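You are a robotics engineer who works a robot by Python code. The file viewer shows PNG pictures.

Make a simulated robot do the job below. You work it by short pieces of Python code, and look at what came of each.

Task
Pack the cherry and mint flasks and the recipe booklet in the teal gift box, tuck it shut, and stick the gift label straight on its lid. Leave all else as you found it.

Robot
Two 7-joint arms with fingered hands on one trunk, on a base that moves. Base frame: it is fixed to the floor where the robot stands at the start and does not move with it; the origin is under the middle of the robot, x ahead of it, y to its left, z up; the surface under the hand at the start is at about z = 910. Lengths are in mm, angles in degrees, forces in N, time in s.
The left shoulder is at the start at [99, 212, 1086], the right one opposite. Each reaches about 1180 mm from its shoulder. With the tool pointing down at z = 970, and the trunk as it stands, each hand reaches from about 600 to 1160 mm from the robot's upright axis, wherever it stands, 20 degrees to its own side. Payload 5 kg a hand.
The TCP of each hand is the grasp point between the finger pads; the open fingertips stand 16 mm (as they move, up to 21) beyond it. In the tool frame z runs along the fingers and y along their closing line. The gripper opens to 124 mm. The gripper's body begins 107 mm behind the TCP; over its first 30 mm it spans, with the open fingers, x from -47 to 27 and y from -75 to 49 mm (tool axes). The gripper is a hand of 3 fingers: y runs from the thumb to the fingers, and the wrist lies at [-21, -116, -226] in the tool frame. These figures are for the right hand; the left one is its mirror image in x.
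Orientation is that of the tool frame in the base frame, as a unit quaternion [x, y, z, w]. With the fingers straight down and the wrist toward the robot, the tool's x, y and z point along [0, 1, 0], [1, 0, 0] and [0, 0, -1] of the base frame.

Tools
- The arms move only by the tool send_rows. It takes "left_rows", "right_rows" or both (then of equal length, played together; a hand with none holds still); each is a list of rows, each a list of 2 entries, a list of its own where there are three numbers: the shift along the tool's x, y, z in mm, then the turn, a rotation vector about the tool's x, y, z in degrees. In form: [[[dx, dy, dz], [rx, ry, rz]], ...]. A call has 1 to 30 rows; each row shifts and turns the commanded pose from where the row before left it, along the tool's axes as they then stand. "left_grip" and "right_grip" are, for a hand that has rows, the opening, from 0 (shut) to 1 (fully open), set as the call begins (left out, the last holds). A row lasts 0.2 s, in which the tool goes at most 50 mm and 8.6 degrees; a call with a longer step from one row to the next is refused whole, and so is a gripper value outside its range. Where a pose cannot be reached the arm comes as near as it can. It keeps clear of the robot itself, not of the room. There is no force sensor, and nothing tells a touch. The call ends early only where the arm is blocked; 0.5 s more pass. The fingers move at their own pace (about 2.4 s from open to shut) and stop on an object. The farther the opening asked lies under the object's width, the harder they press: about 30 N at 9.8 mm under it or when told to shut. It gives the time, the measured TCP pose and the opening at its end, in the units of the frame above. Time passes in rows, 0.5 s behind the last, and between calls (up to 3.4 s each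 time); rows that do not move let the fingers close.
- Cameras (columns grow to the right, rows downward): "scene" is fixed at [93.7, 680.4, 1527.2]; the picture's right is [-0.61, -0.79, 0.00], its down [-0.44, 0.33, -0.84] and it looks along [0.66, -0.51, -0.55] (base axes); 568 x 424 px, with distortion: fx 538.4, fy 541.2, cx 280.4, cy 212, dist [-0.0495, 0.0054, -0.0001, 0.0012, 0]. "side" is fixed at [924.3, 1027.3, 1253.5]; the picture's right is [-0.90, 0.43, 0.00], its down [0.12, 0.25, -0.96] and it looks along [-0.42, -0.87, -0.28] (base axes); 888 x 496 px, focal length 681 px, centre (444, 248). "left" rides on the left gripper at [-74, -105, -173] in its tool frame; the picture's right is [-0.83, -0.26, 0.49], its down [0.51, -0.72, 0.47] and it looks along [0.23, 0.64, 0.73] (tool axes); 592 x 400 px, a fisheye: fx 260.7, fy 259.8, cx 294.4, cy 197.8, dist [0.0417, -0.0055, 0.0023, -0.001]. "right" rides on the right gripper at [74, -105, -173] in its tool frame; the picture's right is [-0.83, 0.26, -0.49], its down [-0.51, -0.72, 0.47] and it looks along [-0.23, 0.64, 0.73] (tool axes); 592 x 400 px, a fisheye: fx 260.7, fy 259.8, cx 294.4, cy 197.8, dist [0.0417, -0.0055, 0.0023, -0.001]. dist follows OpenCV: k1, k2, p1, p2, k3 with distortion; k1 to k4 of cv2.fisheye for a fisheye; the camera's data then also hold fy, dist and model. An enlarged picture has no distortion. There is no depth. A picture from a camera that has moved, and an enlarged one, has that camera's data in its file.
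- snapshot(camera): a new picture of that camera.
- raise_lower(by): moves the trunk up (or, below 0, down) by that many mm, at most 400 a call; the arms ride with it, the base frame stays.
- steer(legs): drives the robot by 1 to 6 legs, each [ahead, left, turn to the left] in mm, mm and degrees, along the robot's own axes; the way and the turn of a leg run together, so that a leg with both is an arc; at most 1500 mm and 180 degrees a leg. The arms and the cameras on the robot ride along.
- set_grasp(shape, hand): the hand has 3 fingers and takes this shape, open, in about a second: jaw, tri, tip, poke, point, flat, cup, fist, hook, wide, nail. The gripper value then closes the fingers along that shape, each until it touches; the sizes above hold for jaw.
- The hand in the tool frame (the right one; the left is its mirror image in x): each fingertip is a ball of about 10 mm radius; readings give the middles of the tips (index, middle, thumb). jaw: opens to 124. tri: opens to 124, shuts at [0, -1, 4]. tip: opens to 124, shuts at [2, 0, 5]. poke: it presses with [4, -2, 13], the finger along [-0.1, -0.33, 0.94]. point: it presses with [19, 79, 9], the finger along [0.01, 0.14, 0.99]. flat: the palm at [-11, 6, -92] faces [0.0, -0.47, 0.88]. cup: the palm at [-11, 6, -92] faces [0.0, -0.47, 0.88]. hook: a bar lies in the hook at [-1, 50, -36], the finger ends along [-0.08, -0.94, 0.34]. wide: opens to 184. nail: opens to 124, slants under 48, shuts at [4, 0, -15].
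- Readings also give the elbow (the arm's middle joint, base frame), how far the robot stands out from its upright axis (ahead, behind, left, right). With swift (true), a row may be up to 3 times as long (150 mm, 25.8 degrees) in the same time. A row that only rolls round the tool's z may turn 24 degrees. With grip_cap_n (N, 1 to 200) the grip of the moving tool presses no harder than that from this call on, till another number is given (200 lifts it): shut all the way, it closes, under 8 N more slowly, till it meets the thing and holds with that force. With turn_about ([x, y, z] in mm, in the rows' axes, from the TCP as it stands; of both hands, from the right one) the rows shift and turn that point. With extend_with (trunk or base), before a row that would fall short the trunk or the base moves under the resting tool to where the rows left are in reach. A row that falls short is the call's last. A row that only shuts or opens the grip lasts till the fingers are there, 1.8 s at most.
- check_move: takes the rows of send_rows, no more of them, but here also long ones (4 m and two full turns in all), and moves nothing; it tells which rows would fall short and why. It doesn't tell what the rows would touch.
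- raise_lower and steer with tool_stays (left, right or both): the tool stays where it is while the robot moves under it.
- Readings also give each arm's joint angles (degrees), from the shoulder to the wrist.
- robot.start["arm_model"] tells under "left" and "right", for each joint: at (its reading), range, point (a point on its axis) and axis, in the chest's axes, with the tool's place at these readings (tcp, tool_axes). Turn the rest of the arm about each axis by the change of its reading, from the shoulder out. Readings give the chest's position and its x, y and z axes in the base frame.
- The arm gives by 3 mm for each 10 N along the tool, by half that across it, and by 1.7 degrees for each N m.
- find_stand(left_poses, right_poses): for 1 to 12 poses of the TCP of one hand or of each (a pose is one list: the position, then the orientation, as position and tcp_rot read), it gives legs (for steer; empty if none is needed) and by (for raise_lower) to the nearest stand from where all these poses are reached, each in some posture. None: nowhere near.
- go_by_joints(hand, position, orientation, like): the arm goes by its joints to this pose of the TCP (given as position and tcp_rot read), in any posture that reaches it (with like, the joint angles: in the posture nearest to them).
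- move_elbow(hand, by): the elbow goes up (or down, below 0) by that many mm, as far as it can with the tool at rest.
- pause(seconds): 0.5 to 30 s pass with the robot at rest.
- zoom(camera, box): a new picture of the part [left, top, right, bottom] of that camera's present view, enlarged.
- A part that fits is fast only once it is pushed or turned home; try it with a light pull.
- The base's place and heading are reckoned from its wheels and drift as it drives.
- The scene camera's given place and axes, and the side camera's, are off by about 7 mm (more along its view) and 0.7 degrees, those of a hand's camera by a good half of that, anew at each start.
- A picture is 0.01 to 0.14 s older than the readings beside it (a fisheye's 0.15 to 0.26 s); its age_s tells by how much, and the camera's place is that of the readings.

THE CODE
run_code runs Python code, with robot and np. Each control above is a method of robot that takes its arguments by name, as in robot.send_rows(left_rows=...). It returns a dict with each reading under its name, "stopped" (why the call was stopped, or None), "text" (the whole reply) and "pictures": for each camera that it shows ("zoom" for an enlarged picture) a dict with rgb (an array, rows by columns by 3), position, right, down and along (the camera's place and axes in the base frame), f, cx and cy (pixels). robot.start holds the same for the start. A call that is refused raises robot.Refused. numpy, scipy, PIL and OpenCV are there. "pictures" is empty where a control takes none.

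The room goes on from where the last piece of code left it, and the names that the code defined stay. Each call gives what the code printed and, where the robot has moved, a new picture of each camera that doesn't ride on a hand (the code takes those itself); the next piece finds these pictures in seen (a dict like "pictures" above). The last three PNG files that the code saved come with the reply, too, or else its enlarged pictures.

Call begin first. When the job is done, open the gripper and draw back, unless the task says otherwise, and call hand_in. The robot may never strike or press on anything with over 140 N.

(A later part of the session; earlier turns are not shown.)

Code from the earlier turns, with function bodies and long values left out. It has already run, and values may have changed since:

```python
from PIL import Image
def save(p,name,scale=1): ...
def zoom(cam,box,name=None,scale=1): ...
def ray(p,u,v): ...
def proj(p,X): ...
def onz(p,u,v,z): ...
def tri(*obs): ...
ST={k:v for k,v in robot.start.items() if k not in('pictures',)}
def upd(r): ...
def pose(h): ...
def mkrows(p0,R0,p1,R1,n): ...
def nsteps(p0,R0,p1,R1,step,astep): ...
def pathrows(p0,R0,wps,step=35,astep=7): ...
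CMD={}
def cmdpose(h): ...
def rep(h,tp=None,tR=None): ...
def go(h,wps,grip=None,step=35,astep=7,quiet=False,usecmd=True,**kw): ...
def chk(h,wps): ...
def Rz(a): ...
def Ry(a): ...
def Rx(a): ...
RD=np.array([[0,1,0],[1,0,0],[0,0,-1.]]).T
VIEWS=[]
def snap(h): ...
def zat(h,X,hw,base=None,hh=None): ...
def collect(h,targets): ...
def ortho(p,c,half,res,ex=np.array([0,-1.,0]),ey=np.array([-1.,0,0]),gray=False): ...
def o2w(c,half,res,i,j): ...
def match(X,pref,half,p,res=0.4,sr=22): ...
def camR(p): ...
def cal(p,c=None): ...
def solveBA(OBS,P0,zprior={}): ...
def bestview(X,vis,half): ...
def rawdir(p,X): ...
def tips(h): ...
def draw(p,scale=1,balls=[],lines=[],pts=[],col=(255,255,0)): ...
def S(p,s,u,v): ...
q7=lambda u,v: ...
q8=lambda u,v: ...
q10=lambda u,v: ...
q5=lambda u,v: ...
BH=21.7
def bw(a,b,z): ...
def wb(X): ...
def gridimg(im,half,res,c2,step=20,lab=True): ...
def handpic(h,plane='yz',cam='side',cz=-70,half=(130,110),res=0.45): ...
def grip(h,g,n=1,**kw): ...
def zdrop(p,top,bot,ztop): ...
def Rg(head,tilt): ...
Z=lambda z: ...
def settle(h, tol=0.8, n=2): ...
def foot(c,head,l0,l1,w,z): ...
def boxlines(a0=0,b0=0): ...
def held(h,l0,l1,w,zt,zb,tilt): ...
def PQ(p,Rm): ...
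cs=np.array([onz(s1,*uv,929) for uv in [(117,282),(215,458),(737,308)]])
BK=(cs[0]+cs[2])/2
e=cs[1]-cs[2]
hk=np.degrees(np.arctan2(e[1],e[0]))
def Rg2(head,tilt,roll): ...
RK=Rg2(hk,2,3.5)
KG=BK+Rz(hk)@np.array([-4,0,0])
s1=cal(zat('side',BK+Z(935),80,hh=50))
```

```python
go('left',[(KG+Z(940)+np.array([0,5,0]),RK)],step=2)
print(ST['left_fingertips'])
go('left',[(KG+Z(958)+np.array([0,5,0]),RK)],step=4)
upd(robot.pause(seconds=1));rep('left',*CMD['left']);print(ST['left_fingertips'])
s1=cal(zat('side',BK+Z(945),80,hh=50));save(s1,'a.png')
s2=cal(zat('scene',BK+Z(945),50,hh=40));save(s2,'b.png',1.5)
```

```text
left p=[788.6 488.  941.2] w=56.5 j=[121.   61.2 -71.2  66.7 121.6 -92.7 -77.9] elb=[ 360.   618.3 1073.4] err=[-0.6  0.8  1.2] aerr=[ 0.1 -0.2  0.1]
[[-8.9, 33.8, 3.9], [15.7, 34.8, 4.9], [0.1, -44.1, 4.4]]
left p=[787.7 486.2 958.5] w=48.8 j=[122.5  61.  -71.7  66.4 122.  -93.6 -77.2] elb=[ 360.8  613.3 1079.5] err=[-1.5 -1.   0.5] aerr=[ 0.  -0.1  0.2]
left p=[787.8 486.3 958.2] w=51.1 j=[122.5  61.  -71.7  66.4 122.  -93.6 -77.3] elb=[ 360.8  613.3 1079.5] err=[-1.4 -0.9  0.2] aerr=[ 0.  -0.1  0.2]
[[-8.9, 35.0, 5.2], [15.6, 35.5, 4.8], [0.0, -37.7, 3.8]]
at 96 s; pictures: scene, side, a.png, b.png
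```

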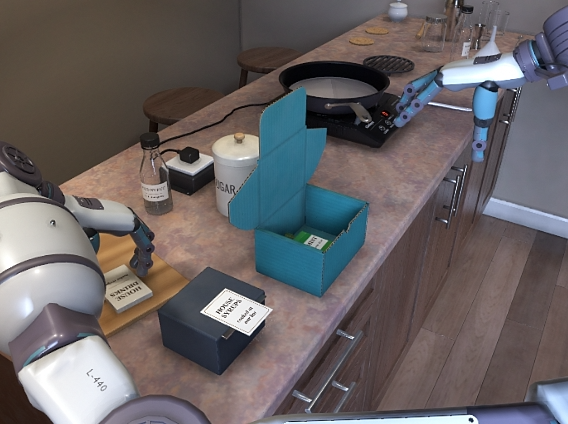

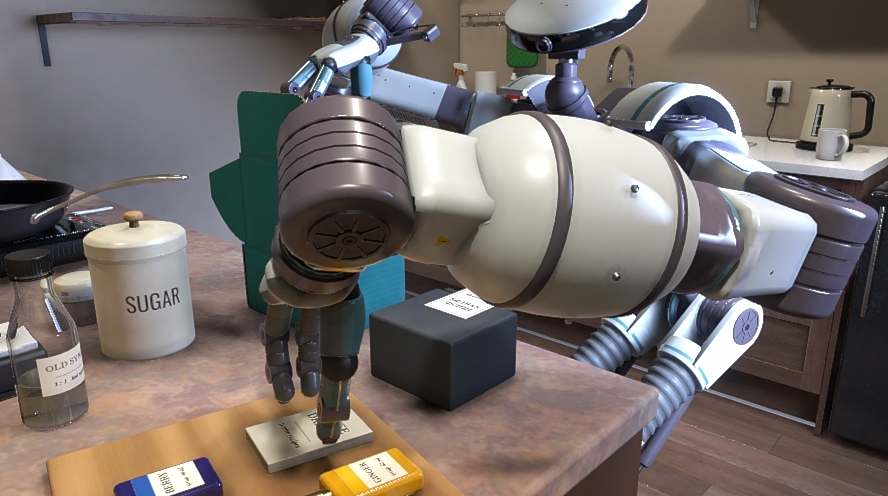

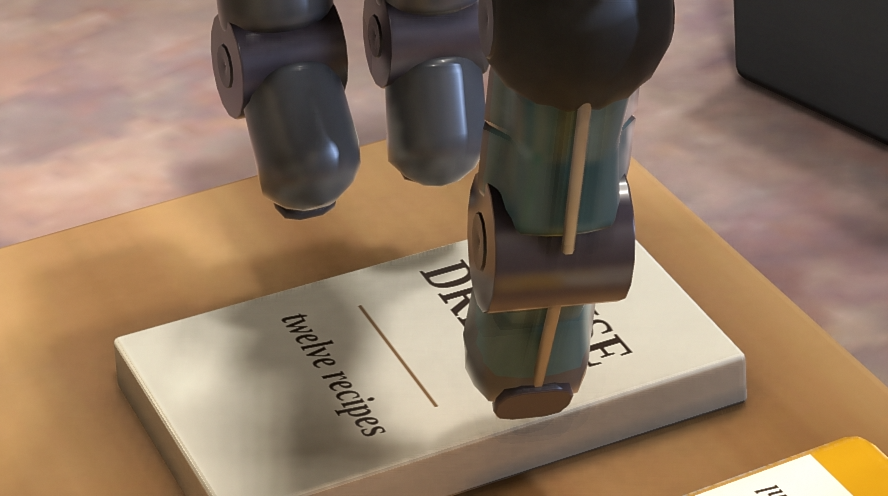

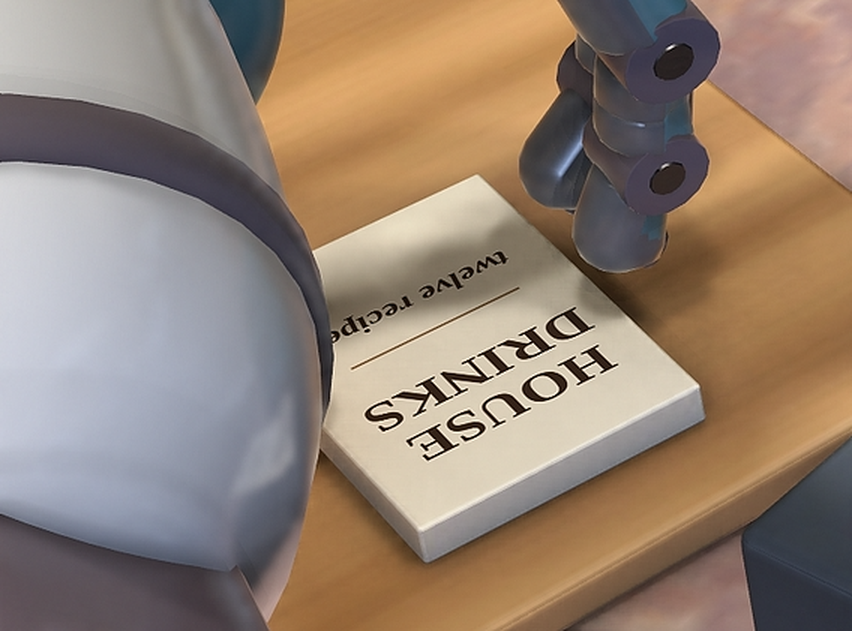

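```python
cs=np.array([onz(*S(s2,1.5,*uv),929) for uv in [(479,175),(699,384),(419,531)]]);print(cs)
BK=(cs[0]+cs[2])/2;BK[2]=0;e=cs[0]-cs[1];hk=np.degrees(np.arctan2(e[1],e[0]));print(BK,hk)
b6=cal(VIEWS[6][1]);b5=cal(VIEWS[5][1])
im,_=ortho(b5,[720,480,920],(170,90),0.4);a=gridimg(im,(170,90),0.4,((480,-1),(720,-1)),step=20)
im,_=ortho(b6,[620,400,982],(170,110),0.4);b=gridimg(im,(170,110),0.4,((400,-1),(620,-1)),step=20)
Image.fromarray(np.vstack([a,b])).save('a.png')
```

```text
[[843.8 459.4 929. ]
 [750.9 450.8 929. ]
 [744.1 515.1 929. ]]
[793.9 487.3   0. ] 5.3089909799510115
at 96 s; pictures: a.png
```

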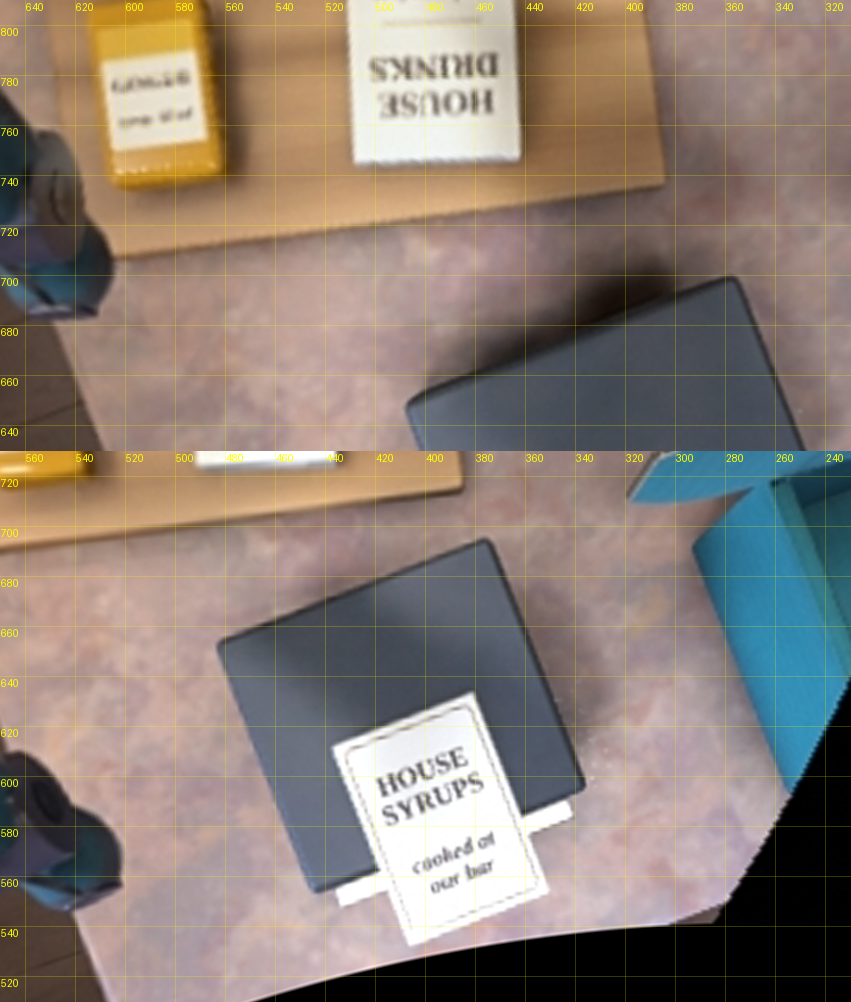

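```python
CMD.pop('left')
RK=Rg2(hk,2,1)
KG=BK+Rz(hk)@np.array([0,0,0])
go('left',[(KG+Z(955),RK)],step=10,grip=0.62)
go('left',[(KG+Z(940),RK)],step=5)
upd(robot.pause(seconds=0.5));rep('left',*CMD['left']);print(tips('left'))
grip('left',0.45,n=6,grip_cap_n=6)
KT=np.array([731,496,0]);RK2=Rg2(9,2,1)
go('left',[(KT+Z(940.3),RK2)],step=6)
print(ST['left_fingertips'])
s1=cal(zat('side',KT+Z(935),80,hh=50));draw(s1,1,lines=[foot(KT,9,-47.2,47.2,64.5,929)]).save('a.png')
```

```text
left p=[795.3 489.2 953. ] w=68.0 j=[123.   60.4 -72.3  66.4 119.5 -92.8 -75.4] elb=[ 365.6  613.5 1082.9] err=[ 1.4  1.9 -2. ] aerr=[-0.   0.1 -0.2]
left p=[796.2 490.3 940. ] w=75.5 j=[121.7  60.4 -72.1  66.5 119.3 -92.  -76.1] elb=[ 364.9  612.7 1077.3] err=[2.3 3.  0. ] aerr=[ 0.1  0.1 -0.4]
left p=[796.2 490.2 940.2] w=75.5 j=[121.7  60.4 -72.1  66.5 119.3 -92.  -76.1] elb=[ 364.9  612.7 1077.3] err=[2.3 2.9 0.2] aerr=[ 0.1  0.1 -0.4]
[[790.9 441.4 935.7]
 [816.8 443.6 936.1]
 [792.1 538.8 934. ]]
left w 58.4 [[-9.1, 37.8, 5.1], [15.6, 38.8, 5.9], [-0.1, -40.1, 4.2]] None
left p=[733.2 498.  940.8] w=58.0 j=[120.4  70.2 -72.   80.1 120.8 -86.9 -69.9] elb=[ 293.   652.1 1074.8] err=[2.2 2.  0.5] aerr=[ 0.2 -0.4 -0.1]
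[[-9.1, 37.8, 5.1], [15.6, 38.8, 5.9], [0.2, -41.5, 4.2]]
at 102 s; pictures: scene, side, a.png
```

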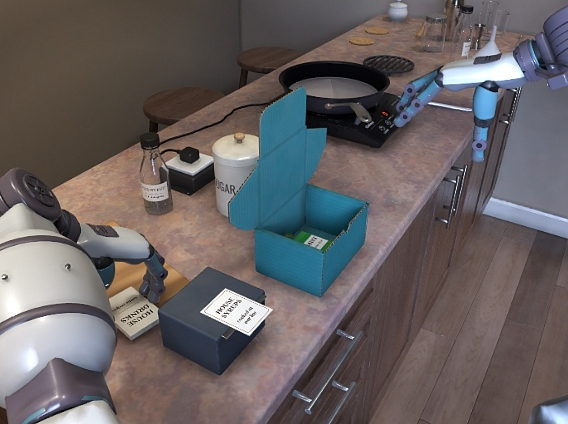

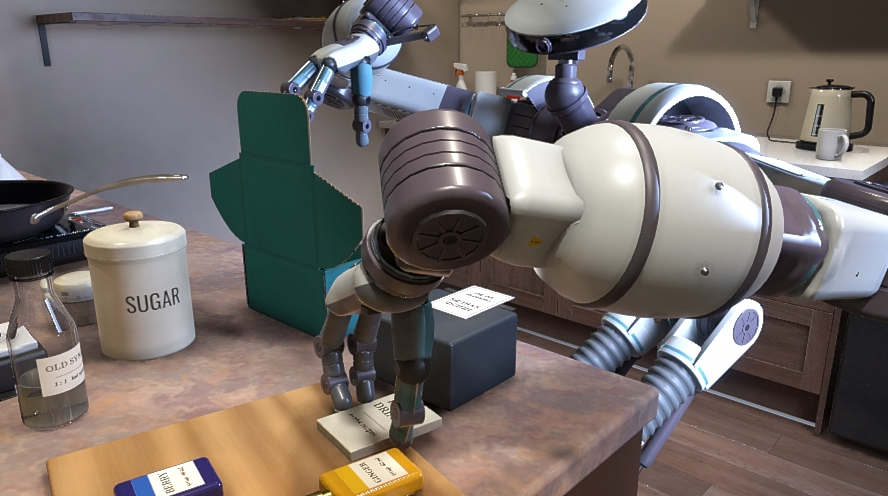

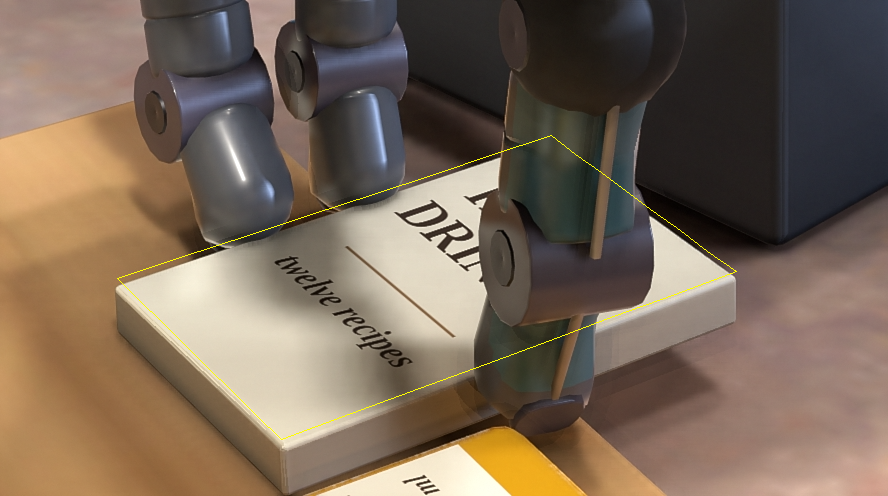

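```python
grip('left',0.61,n=4)
CMD.pop('left')
KT=np.array([731.5,498.5,0]);RK=Rg2(9.5,3,1)
KG=KT+Rz(9)@np.array([-34,0,0])
go('left',[(KT+Z(950),RK),(KG+Z(950),RK)],step=10)
upd(robot.pause(seconds=0.5));settle('left',tol=1.2,n=1)
go('left',[(KG+Z(930),RK)],step=5)
upd(robot.pause(seconds=0.5));rep('left',*CMD['left']);print(tips('left'))
s1=cal(zat('side',KT+Z(935)+np.array([-20,0,0]),80,hh=50));draw(s1,1,lines=[foot(KT,9,-47.2,47.2,64.5,929)]).save('a.png')
s2=cal(zat('scene',KG+Z(945),50,hh=40));save(s2,'b.png',1.5)
```

```text
left w 75.9 [[-8.6, 48.3, 5.3], [16.7, 48.4, 4.3], [0.4, -48.7, 4.0]] None
left p=[696.4 492.9 948.5] w=75.9 j=[117.8  74.7 -70.1  87.  121.5 -85.  -67.6] elb=[ 254.9  665.3 1080.8] err=[-1.5 -0.3 -1.5] aerr=[-0.1  0.1  0.1]
left p=[697.9 491.4 950.1] w=75.9 j=[118.   74.4 -70.   86.6 121.5 -85.3 -67.6] elb=[ 258.   663.  1079.2] err=[-0.  -1.8  0.1] aerr=[-0.1  0.2  0.1]
left p=[700.4 490.8 934.3] w=75.9 j=[116.3  74.6 -69.9  86.7 121.7 -83.6 -68.9] elb=[ 254.1  662.7 1076.3] err=[ 2.5 -2.4  4.3] aerr=[-0.6 -0.3 -0.2]
left p=[700.9 490.7 934.7] w=76.0 j=[116.2  74.6 -69.8  86.7 121.9 -83.5 -69. ] elb=[ 254.1  662.7 1076.3] err=[ 3.  -2.5  4.7] aerr=[-0.8 -0.3  0. ]
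[[699.5 441.7 930.5]
 [724.1 446.6 931.5]
 [693.5 538.7 929.1]]
at 109 s; pictures: scene, side, a.png, b.png
```

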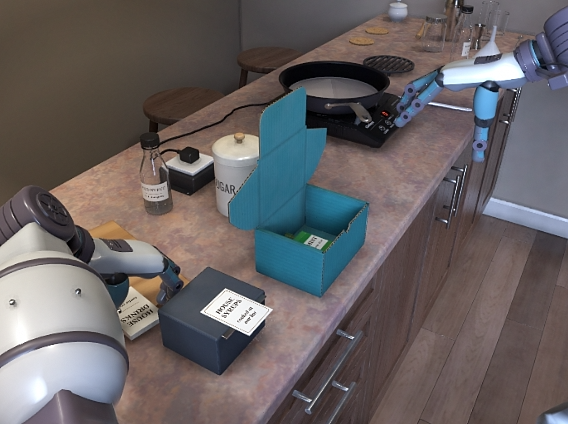

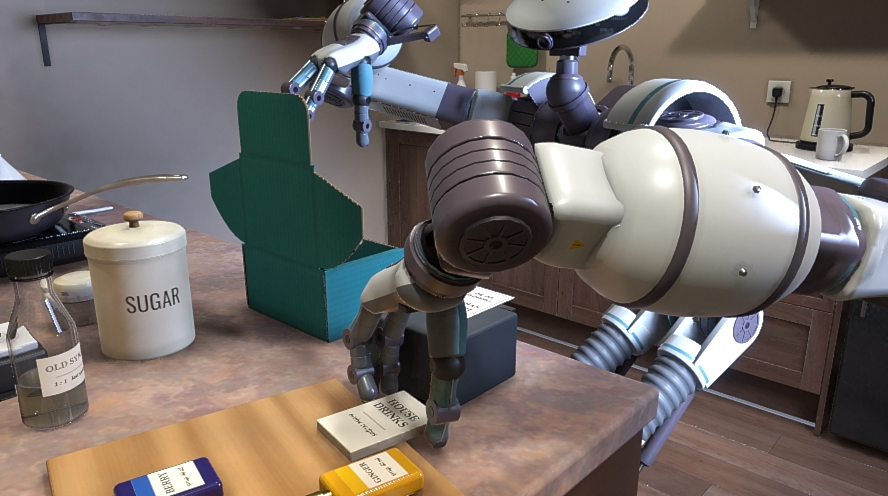

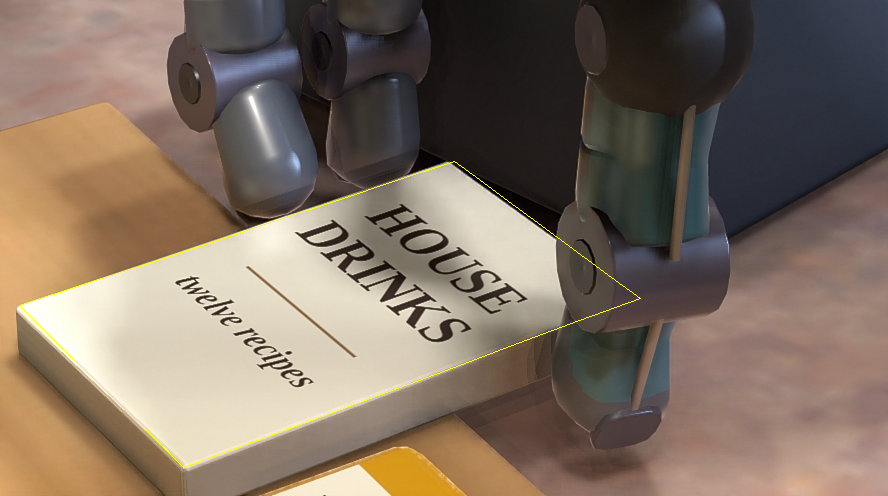

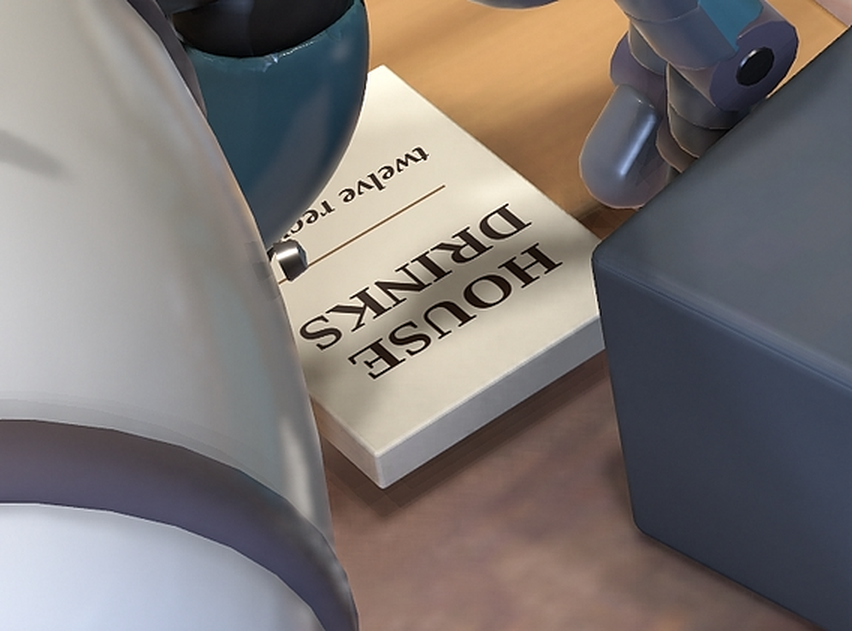

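```python
go('left',[(KG+Z(937),RK)],step=5)
KG2=KG+np.array([-5,1.5,0])
go('left',[(KG2+Z(937),RK),(KG2+Z(930.5),RK)],step=4)
upd(robot.pause(seconds=0.5));rep('left',*CMD['left']);print(tips('left'))
grip('left',0.42,n=6,grip_cap_n=15)
rep('left',*CMD['left']);print(tips('left'))
s1=cal(zat('side',KT+Z(935)+np.array([-20,0,0]),80,hh=50));draw(s1,1,lines=[foot(KT,9,-47.2,47.2,64.5,929)]).save('a.png')
```

```text
left p=[698.7 492.6 936.7] w=76.6 j=[116.5  74.5 -69.6  86.7 121.3 -84.4 -68.4] elb=[ 256.4  665.8 1079.6] err=[ 0.8 -0.6 -0.3] aerr=[-0.2  0.3 -0.1]
left p=[694.1 493.9 930.1] w=76.1 j=[115.7  75.4 -69.5  87.6 121.4 -83.7 -68.7] elb=[ 251.5  666.3 1078.6] err=[ 1.2 -0.8 -0.4] aerr=[-0.1  0.3 -0.1]
left p=[694.1 493.8 930.1] w=76.1 j=[115.7  75.4 -69.5  87.6 121.4 -83.7 -68.7] elb=[ 251.5  666.3 1078.6] err=[ 1.2 -0.9 -0.4] aerr=[-0.1  0.3 -0.1]
[[692.6 444.9 925.3]
 [716.7 448.7 927.2]
 [686.7 541.9 925.3]]
left w 58.3 [[-7.7, 37.1, 5.2], [15.8, 38.3, 5.8], [0.3, -41.1, 3.9]] None
left p=[694.1 493.8 929.9] w=58.3 j=[115.7  75.3 -69.5  87.6 121.4 -83.7 -68.7] elb=[ 251.5  666.3 1078.6] err=[ 1.2 -0.9 -0.6] aerr=[-0.1  0.3 -0.1]
[[692.8 455.9 925. ]
 [716.2 458.5 925.5]
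 [687.9 534.4 925.3]]
at 113 s; pictures: scene, side, a.png
```

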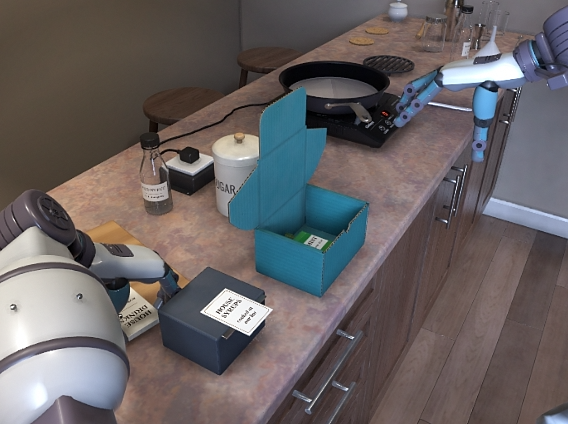

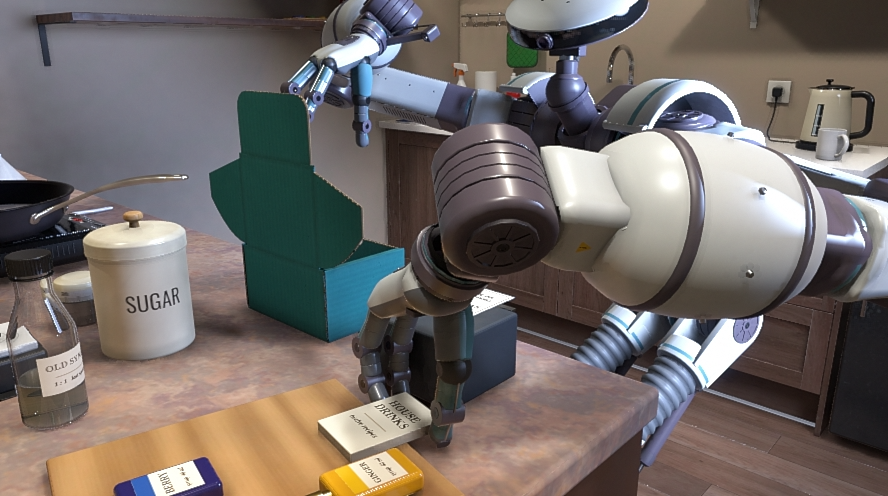

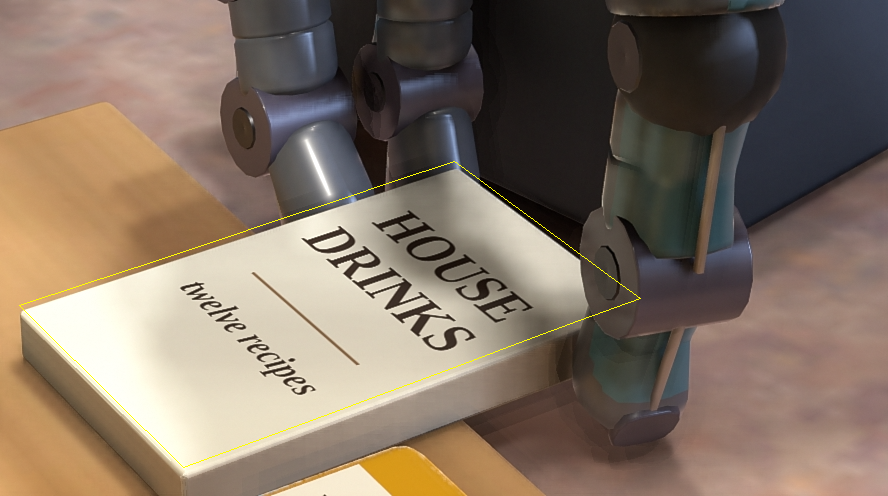

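```python
go('left',[(KG2+Z(946),RK)],step=4)
upd(robot.pause(seconds=1.5));rep('left',*CMD['left']);print(ST['left_fingertips'])
s1=cal(zat('side',KT+Z(945)+np.array([-20,0,0]),80,hh=50));draw(s1,1,lines=[foot(KT,9,-47.2,47.2,64.5,945)]).save('a.png')
s2=cal(zat('scene',KG+Z(945),50,hh=40));save(s2,'b.png',1.5)
```

```text
left p=[693.6 492.7 946.5] w=58.4 j=[116.5  75.  -68.6  87.4 121.3 -85.1 -67.6] elb=[ 257.9  664.4 1079.7] err=[ 0.7 -2.   0.5] aerr=[-0.1  0.3 -0.1]
left p=[693.6 492.7 946.4] w=58.4 j=[116.5  75.  -68.6  87.4 121.3 -85.1 -67.6] elb=[ 257.9  664.4 1079.7] err=[ 0.7 -2.   0.4] aerr=[-0.1  0.3 -0.1]
[[-7.7, 37.1, 5.2], [15.8, 38.3, 5.8], [-0.5, -41.3, 3.2]]
at 116 s; pictures: scene, side, a.png, b.png
```

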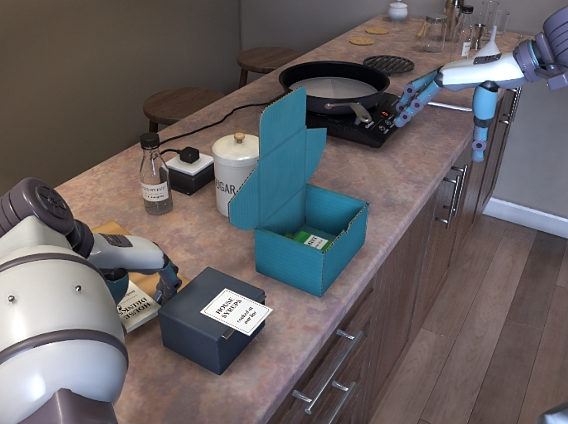

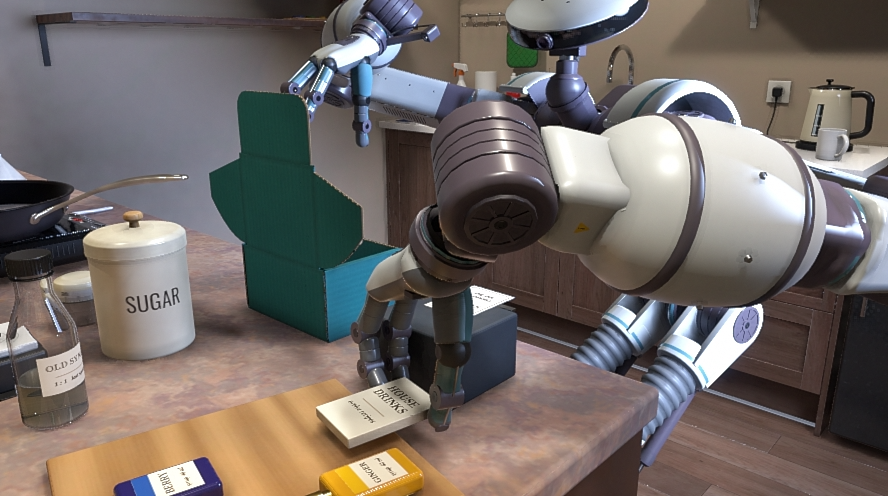

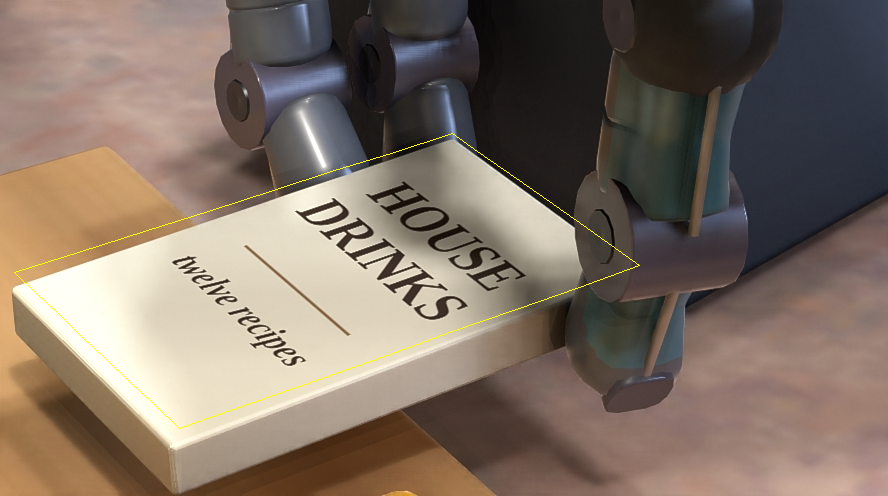

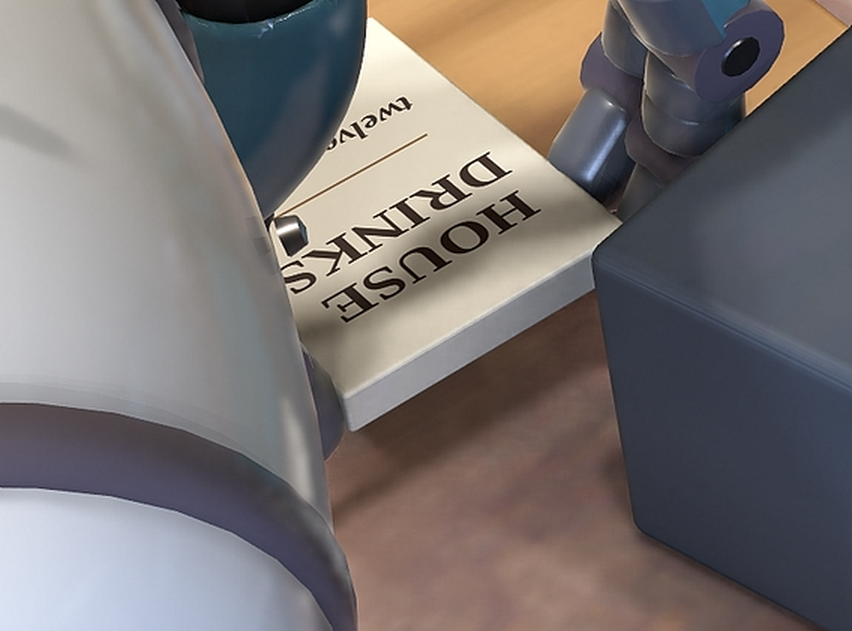

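```python
CMD.pop('left')
RK3=Rg2(BH,3,1)
wp=[(KG2+Z(1040)+np.array([5,0,0]),RK),(bw(-45,290,1045),RK3),(bw(-45,8,1045),RK3),(bw(-31,8,1025),RK3)]
r=chk('left',wp+[(bw(-31,8,957),RK3)])
go('left',wp,step=20,astep=4)
upd(robot.pause(seconds=0.5));rep('left',*CMD['left']);print(wb(pose('left')[0]))
pR=cal(zat('right',bw(0,0,1000),75));save(pR,'a.png',1.5)
pL=cal(zat('left',bw(0,0,990),110));save(pL,'b.png',1.5)
```

```text
every row is in reach
left fingertips at the last pose, as now bent (base frame): [[660.0, 122.0, 953.0], [682.0, 130.0, 954.0], [637.0, 199.0, 954.0]]
left p=[ 653.7  158.6 1027.9] w=58.4 j=[125.8  60.  -68.1 116.5 103.8 -71.1 -11.2] elb=[ 365.3  610.4 1098.3] err=[ 2.1 -0.9  2.9] aerr=[-0.2 -0.2  0.1]
left p=[ 653.6  158.8 1028. ] w=58.4 j=[125.8  60.  -68.1 116.5 103.7 -71.1 -11.2] elb=[ 365.3  610.4 1098.3] err=[ 2.  -0.7  3. ] aerr=[-0.2 -0.4  0.1]
[ -29.4    6.7 1028. ]
at 124 s; pictures: scene, side, a.png, b.png
```

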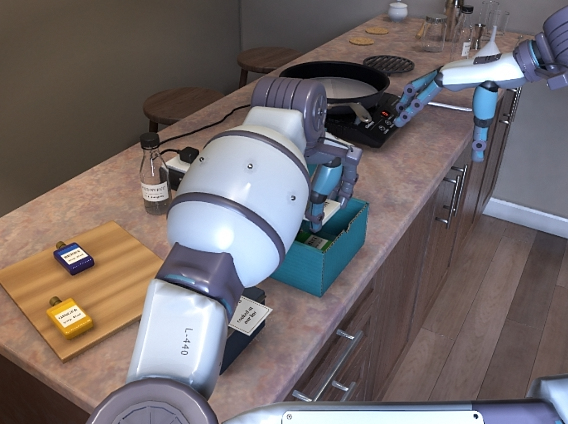

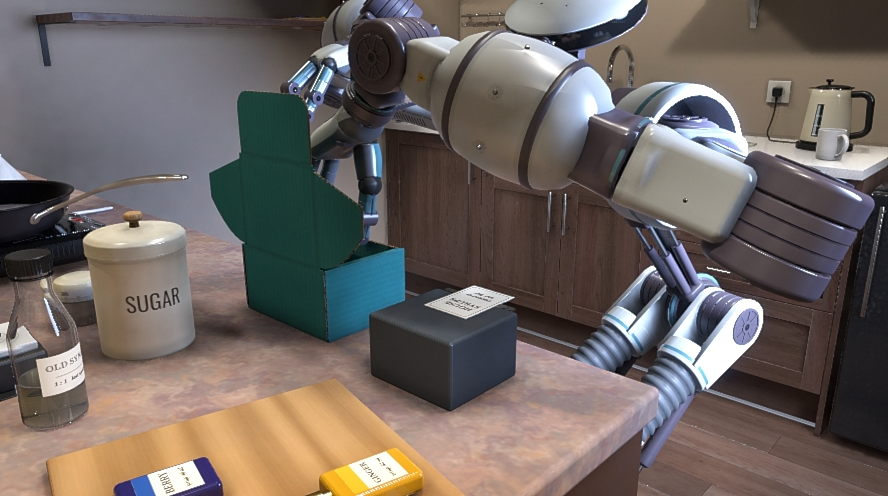

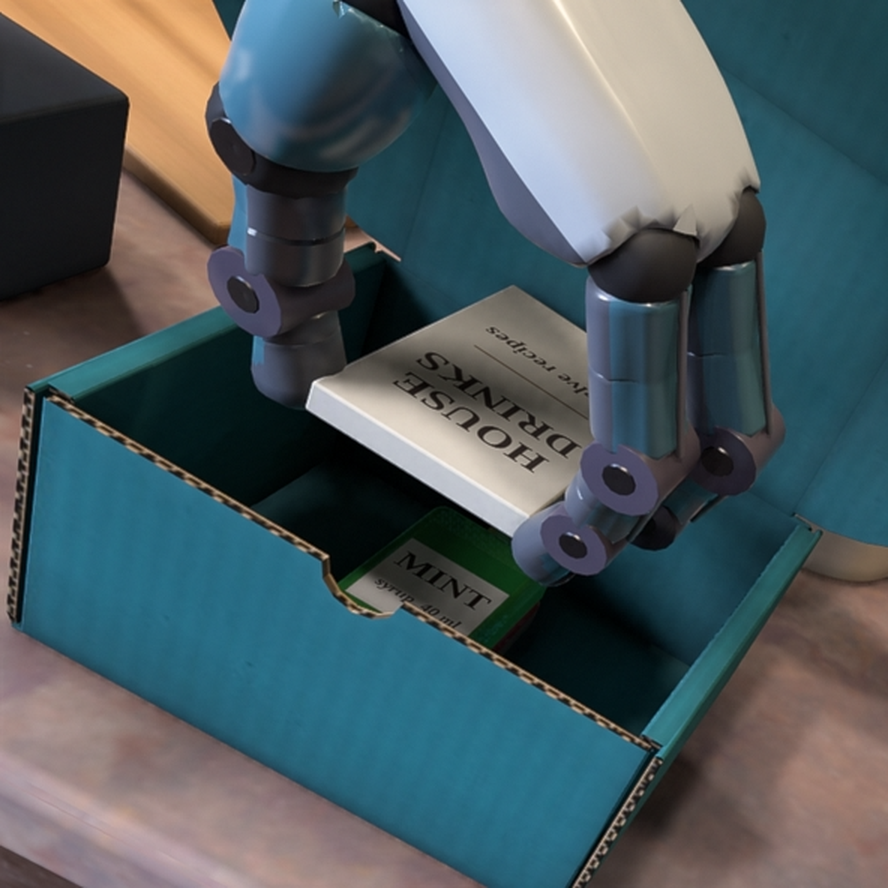

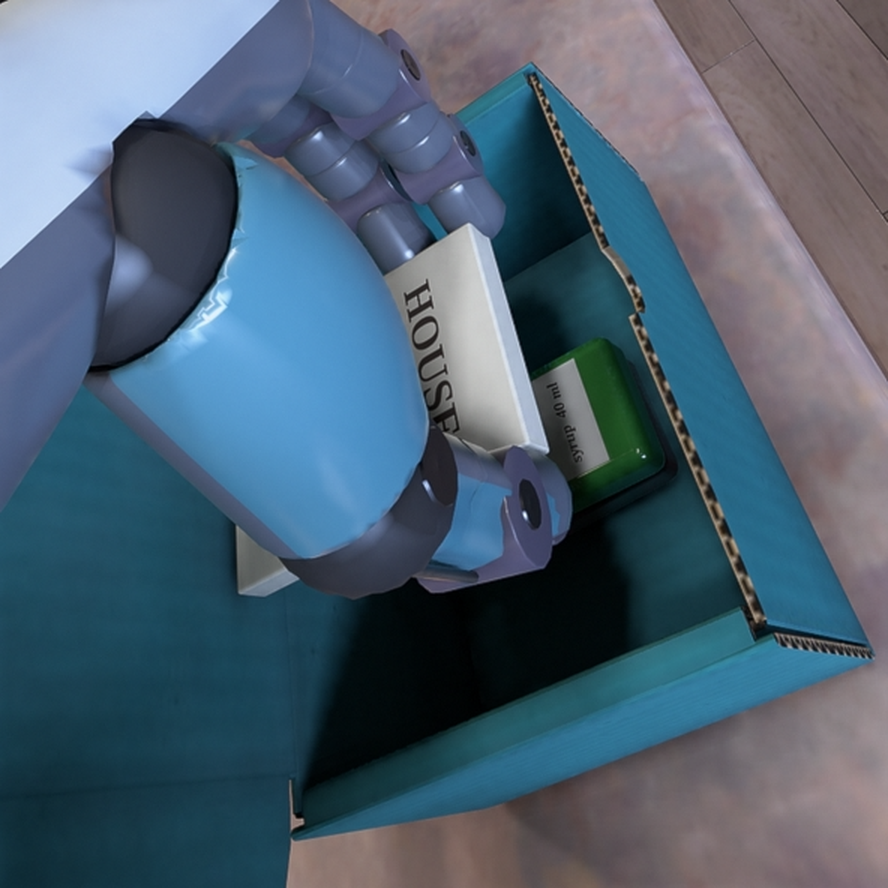

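```python
for a,b in [((313,380),(524,445)),((512,285),(238,590)),((530,517),(468,224))]:
    X,e=tri(S(pR,1.5,*a),S(pL,1.5,*b));print(wb(X),e)
for uv in[(610,463),(573,358)]: print(wb(onz(*S(pL,1.5,*uv),946.5)))
print('back-left',[wb(x) for x in [tri(S(pR,1.5,367,244),S(pL,1.5,292,838))[0]]],'front-left',wb(tri(S(pR,1.5,24,388),S(pL,1.5,775,643))[0]),'front-right',wb(tri(S(pR,1.5,662,759),S(pL,1.5,531,63))[0]))
```

```text
[ -37.    41.  1024.7] [0.3 0.3]
[  55.6   38.6 1022.7] [0.6 0.6]
[ -38.8  -23.2 1024.9] [0.1 0.1]
[-25.4  24.  946.5]
[-25.4 -13.1 946.5]
back-left [array([ 65. ,  90.4, 998.5])] front-left [-66.1  90.6 998.3] front-right [ -67.   -88.5 1000.4]
at 124 s; pictures: none, as the robot has not moved
```

```python
CMD.pop('left')
go('left',[(bw(-31,6,972),RK3)],step=12)
upd(robot.pause(seconds=0.5));rep('left',*CMD['left']);print(wb(pose('left')[0]))
e=CMD['left'][0]-pose('left')[0]
go('left',[(bw(-30,6.5,959.5)+e,RK3)],step=4)
print(wb(pose('left')[0]))
grip('left',0.57,n=4,grip_cap_n=200)
go('left',[(bw(-30,7,990)+e,RK3)],step=8)
go('left',[(bw(-30,7,1070),RK3)],step=30)
pR=cal(zat('right',bw(0,0,1000),85));draw(pR,1.5,lines=boxlines()[2:]).save('a.png')
pL=cal(zat('left',bw(0,0,950),90));draw(pL,1.5,lines=boxlines()[2:]).save('b.png')
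```

```text
left p=[650.1 158.6 969.3] w=58.3 j=[122.1  61.3 -70.6 118.7 100.3 -67.1 -11.6] elb=[ 359.7  612.2 1078.9] err=[-2.3  1.  -2.7] aerr=[ 0.3 -0.   0.3]
left p=[650.1 158.5 969.7] w=58.3 j=[122.2  61.3 -70.6 118.7 100.3 -67.1 -11.6] elb=[ 360.6  615.9 1076.5] err=[-2.3  0.9 -2.3] aerr=[ 0.3 -0.   0.1]
[-32.8   7.7 969.7]
left p=[655.2 159.8 958.8] w=58.1 j=[121.1  61.1 -70.9 118.3  99.5 -66.5 -12.3] elb=[ 358.4  614.5 1073.8] err=[-0.2  2.2 -3. ] aerr=[ 0.3 -0.   0.1]
[-27.6   7.  958.8]
left w 69.9 [[-7.5, 44.7, 4.4], [16.2, 45.4, 4.7], [-0.3, -46.8, 3.7]] None
left p=[656.3 158.3 991.1] w=69.9 j=[123.   60.3 -69.  117.4 101.4 -69.1 -11.6] elb=[ 366.7  609.3 1083.3] err=[ 1.1  0.3 -1.2] aerr=[ 0.2 -0.   0.1]
left p=[ 652.2  161.4 1067.6] w=69.9 j=[130.6  58.7 -67.7 114.  107.1 -74.8 -10.6] elb=[ 376.1  602.3 1117.7] err=[-0.7  2.5 -2.4] aerr=[0.2 0.1 0. ]
at 131 s; pictures: scene, side, a.png, b.png
```

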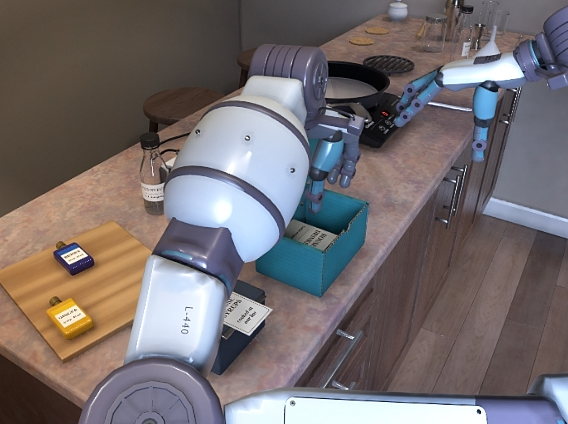

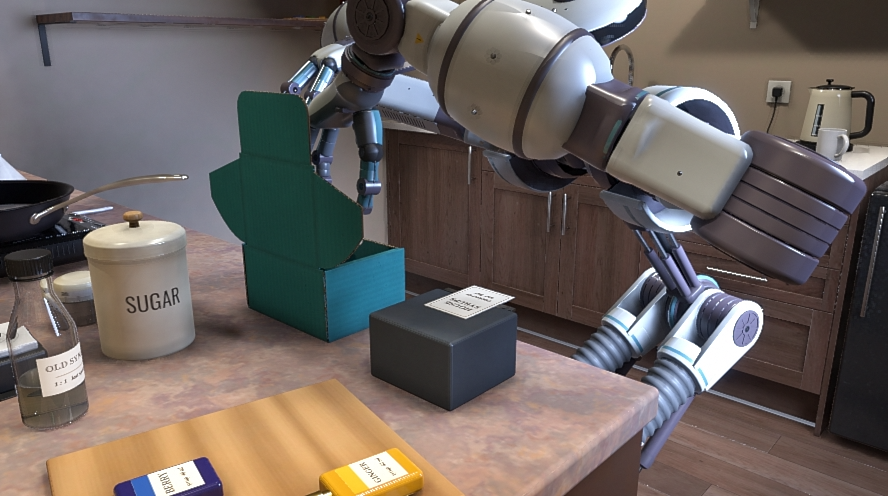

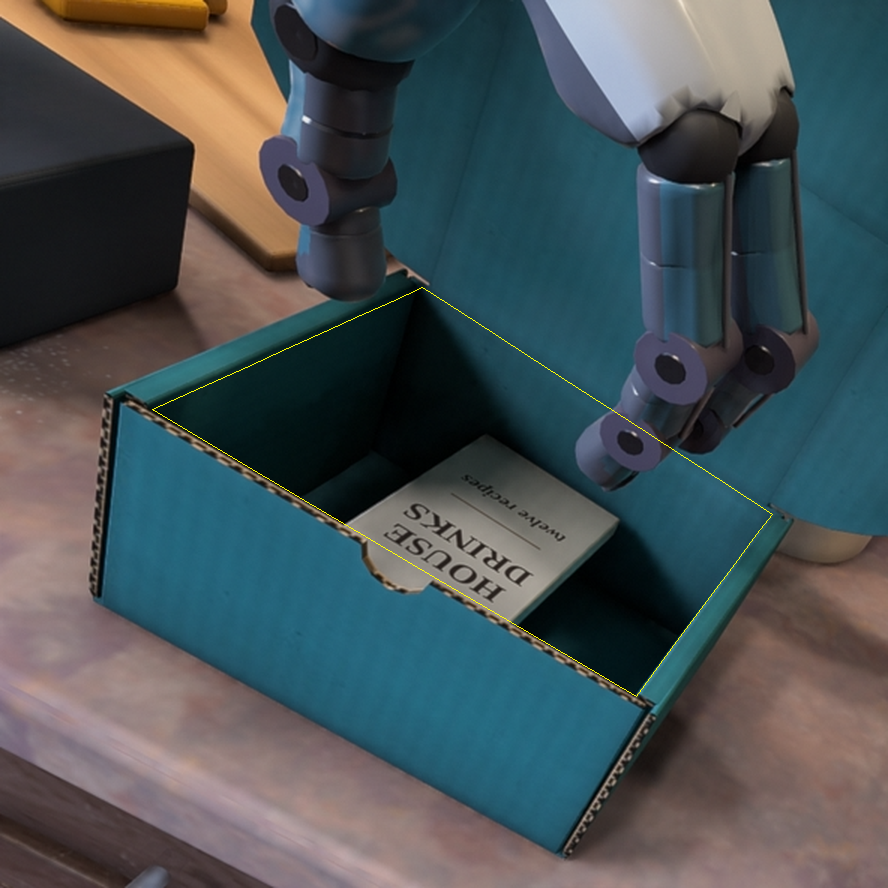

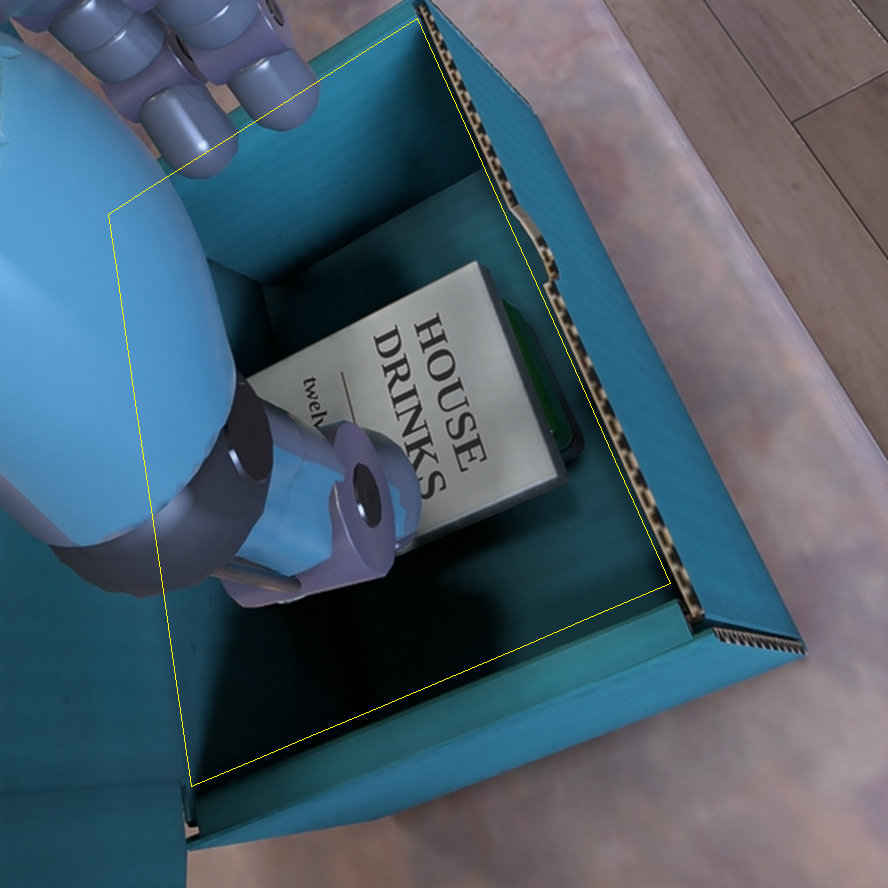

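```python
go('left',[(bw(-70,20,1090),RK3),(bw(-90,260,1100),Rg2(BH+10,10,0))])
upd(robot.pause(seconds=0.5))
EA=Rz(BH)@np.array([1.,0,0]);EB=Rz(BH)@np.array([0,1.,0]);EZ=np.array([0,0,1.])
pR=cal(zat('right',bw(62,0,1090),105))
im,_=ortho(pR,bw(62,0,1100),(180,130),0.33,ex=-EB,ey=-EZ)
Image.fromarray(gridimg(im,(180,130),0.33,((0,-1),(1100,-1)),step=10)).save('a.png')
```

```text
left p=[ 502.8  372.5 1099.6] w=69.9 j=[129.8  90.9 -57.1 126.5 115.9 -80.4 -19.7] elb=[ 120.9  689.7 1101.6] err=[-0.8  0.7 -0.4] aerr=[ 0.1 -0.1 -0.1]
at 134 s; pictures: scene, side, a.png
```

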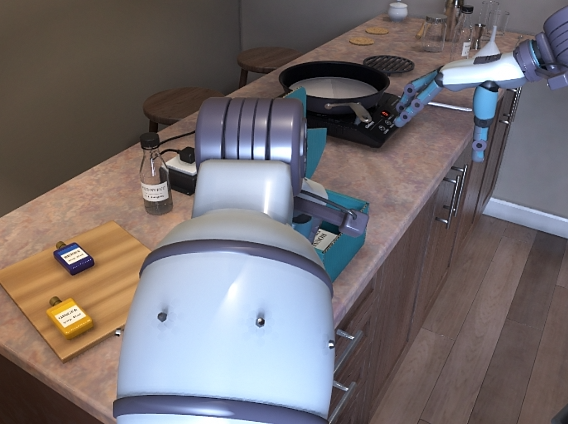

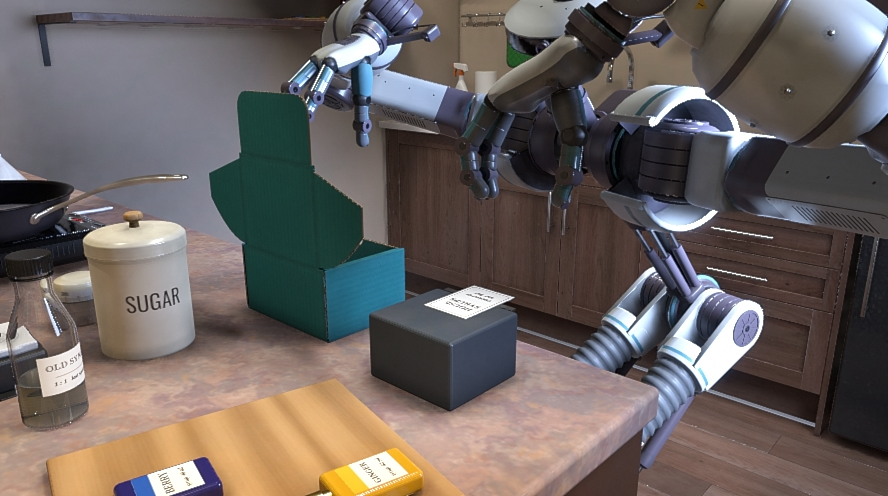

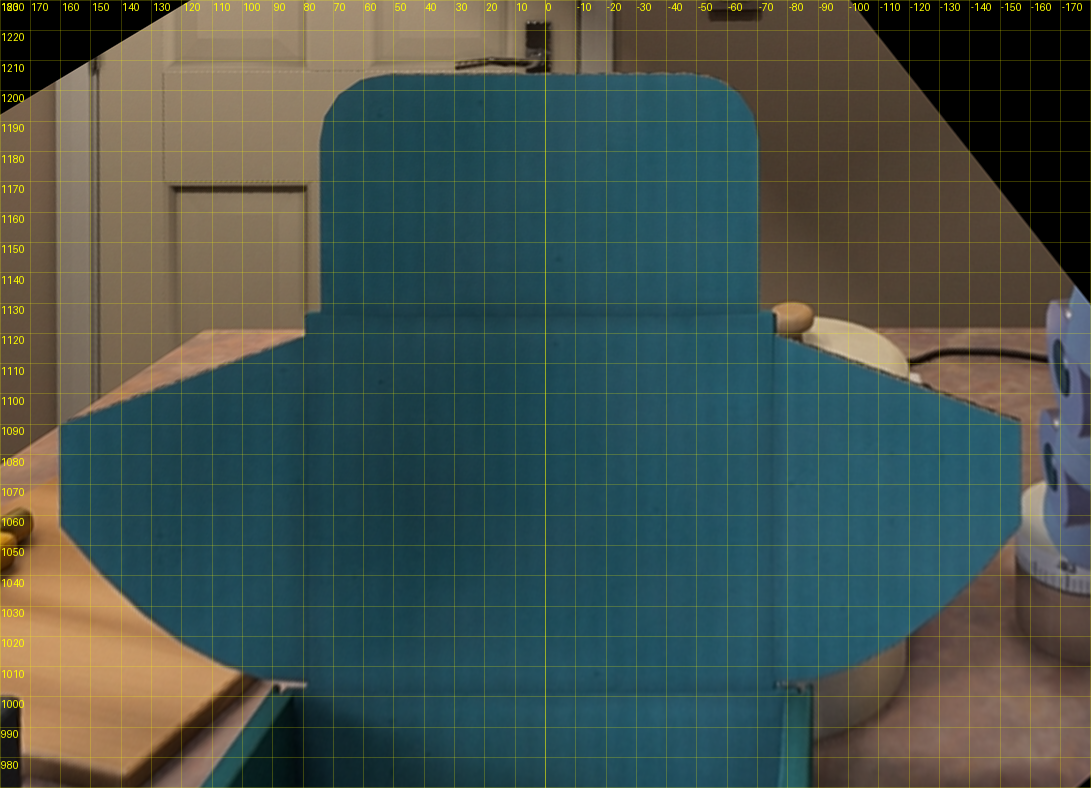

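```python
def wingpose(sg,phi,t=62,z=1070,tau=30,a0=63.5,b0=76.5):
    c,s_=np.cos(np.radians(phi)),np.sin(np.radians(phi))
    r=sg*c*EB-s_*EA;n=c*EA+sg*s_*EB
    zt=-np.cos(np.radians(tau))*r-np.sin(np.radians(tau))*EZ
    Rm=np.stack([np.cross(n,zt),n,zt],1)
    return bw(a0,sg*b0,z)+t*r-4.5*zt,Rm
wp=[([620,-200,1150],Rz(45)@Ry(-20)@RD)]
chk('right',wp)
go('right',wp)
for tau in(30,45):
    print(tau)
    chk('left',[wingpose(1,0,t=130,z=1100,tau=tau)]+[wingpose(1,ph,tau=tau) for ph in range(0,136,15)])
    chk('right',[wingpose(-1,0,t=130,z=1100,tau=tau)]+[wingpose(-1,ph,tau=tau) for ph in range(0,136,15)])
save(snap('right'),'a.png',1.5)
```

```text
every row is in reach
right fingertips at the last pose, as now bent (base frame): [[662.0, -146.0, 1170.0], [681.0, -163.0, 1170.0], [573.0, -248.0, 1123.0]]
right p=[ 620.2 -201.5 1148.1] w=123.7 j=[133.1  73.4 -62.7 125.  100.9 -59.8  12.5] elb=[ 263.3 -662.2 1115.6] err=[ 0.2 -1.5 -1.9] aerr=[ 0.  -0.   0.4]
30
left hand would fall short: row 5, 6, 7, 8, 9, 10, 11 (row 5: joint 4 at its end (1 is at the shoulder); short by 14.0 mm and 11.0 degrees; the last pose is in reach with the trunk moved by 50.0 mm; with extend_with the robot looks for a place from which the rows are in reach)
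left fingertips at the last pose, as now bent (base frame): [[649.0, 224.0, 1075.0], [644.0, 213.0, 1054.0], [731.0, 182.0, 1068.0]]
right hand would fall short: row 9, 10, 11 (row 9: joint 2, 6 at its end (1 is at the shoulder); short by 5.0 mm and 3.0 degrees; the last pose is in reach with the trunk moved by 100.0 mm; with extend_with the robot looks for a place from which the rows are in reach)
right fingertips at the last pose, as now bent (base frame): [[689.0, 73.0, 1078.0], [678.0, 77.0, 1056.0], [739.0, 207.0, 1071.0]]
45
left hand would fall short: row 7, 8, 9, 10, 11 (row 7: joint 6, 7 at its end (1 is at the shoulder); short by 12.0 mm and 10.0 degrees; the last pose is in reach with the trunk moved by 50.0 mm; with extend_with the robot looks for a place from which the rows are in reach)
left fingertips at the last pose, as now bent (base frame): [[651.0, 225.0, 1073.0], [644.0, 210.0, 1056.0], [732.0, 183.0, 1069.0]]
right hand would fall short: row 9, 10, 11 (row 9: joint 6, 7 at its end (1 is at the shoulder); short by 18.0 mm and 16.0 degrees; another posture of the arm reaches the last pose; with extend_with the robot looks for a place from which the rows are in reach)
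right fingertips at the last pose, as now bent (base frame): [[691.0, 73.0, 1077.0], [675.0, 78.0, 1058.0], [740.0, 207.0, 1072.0]]
at 135 s; pictures: scene, side, a.png
```

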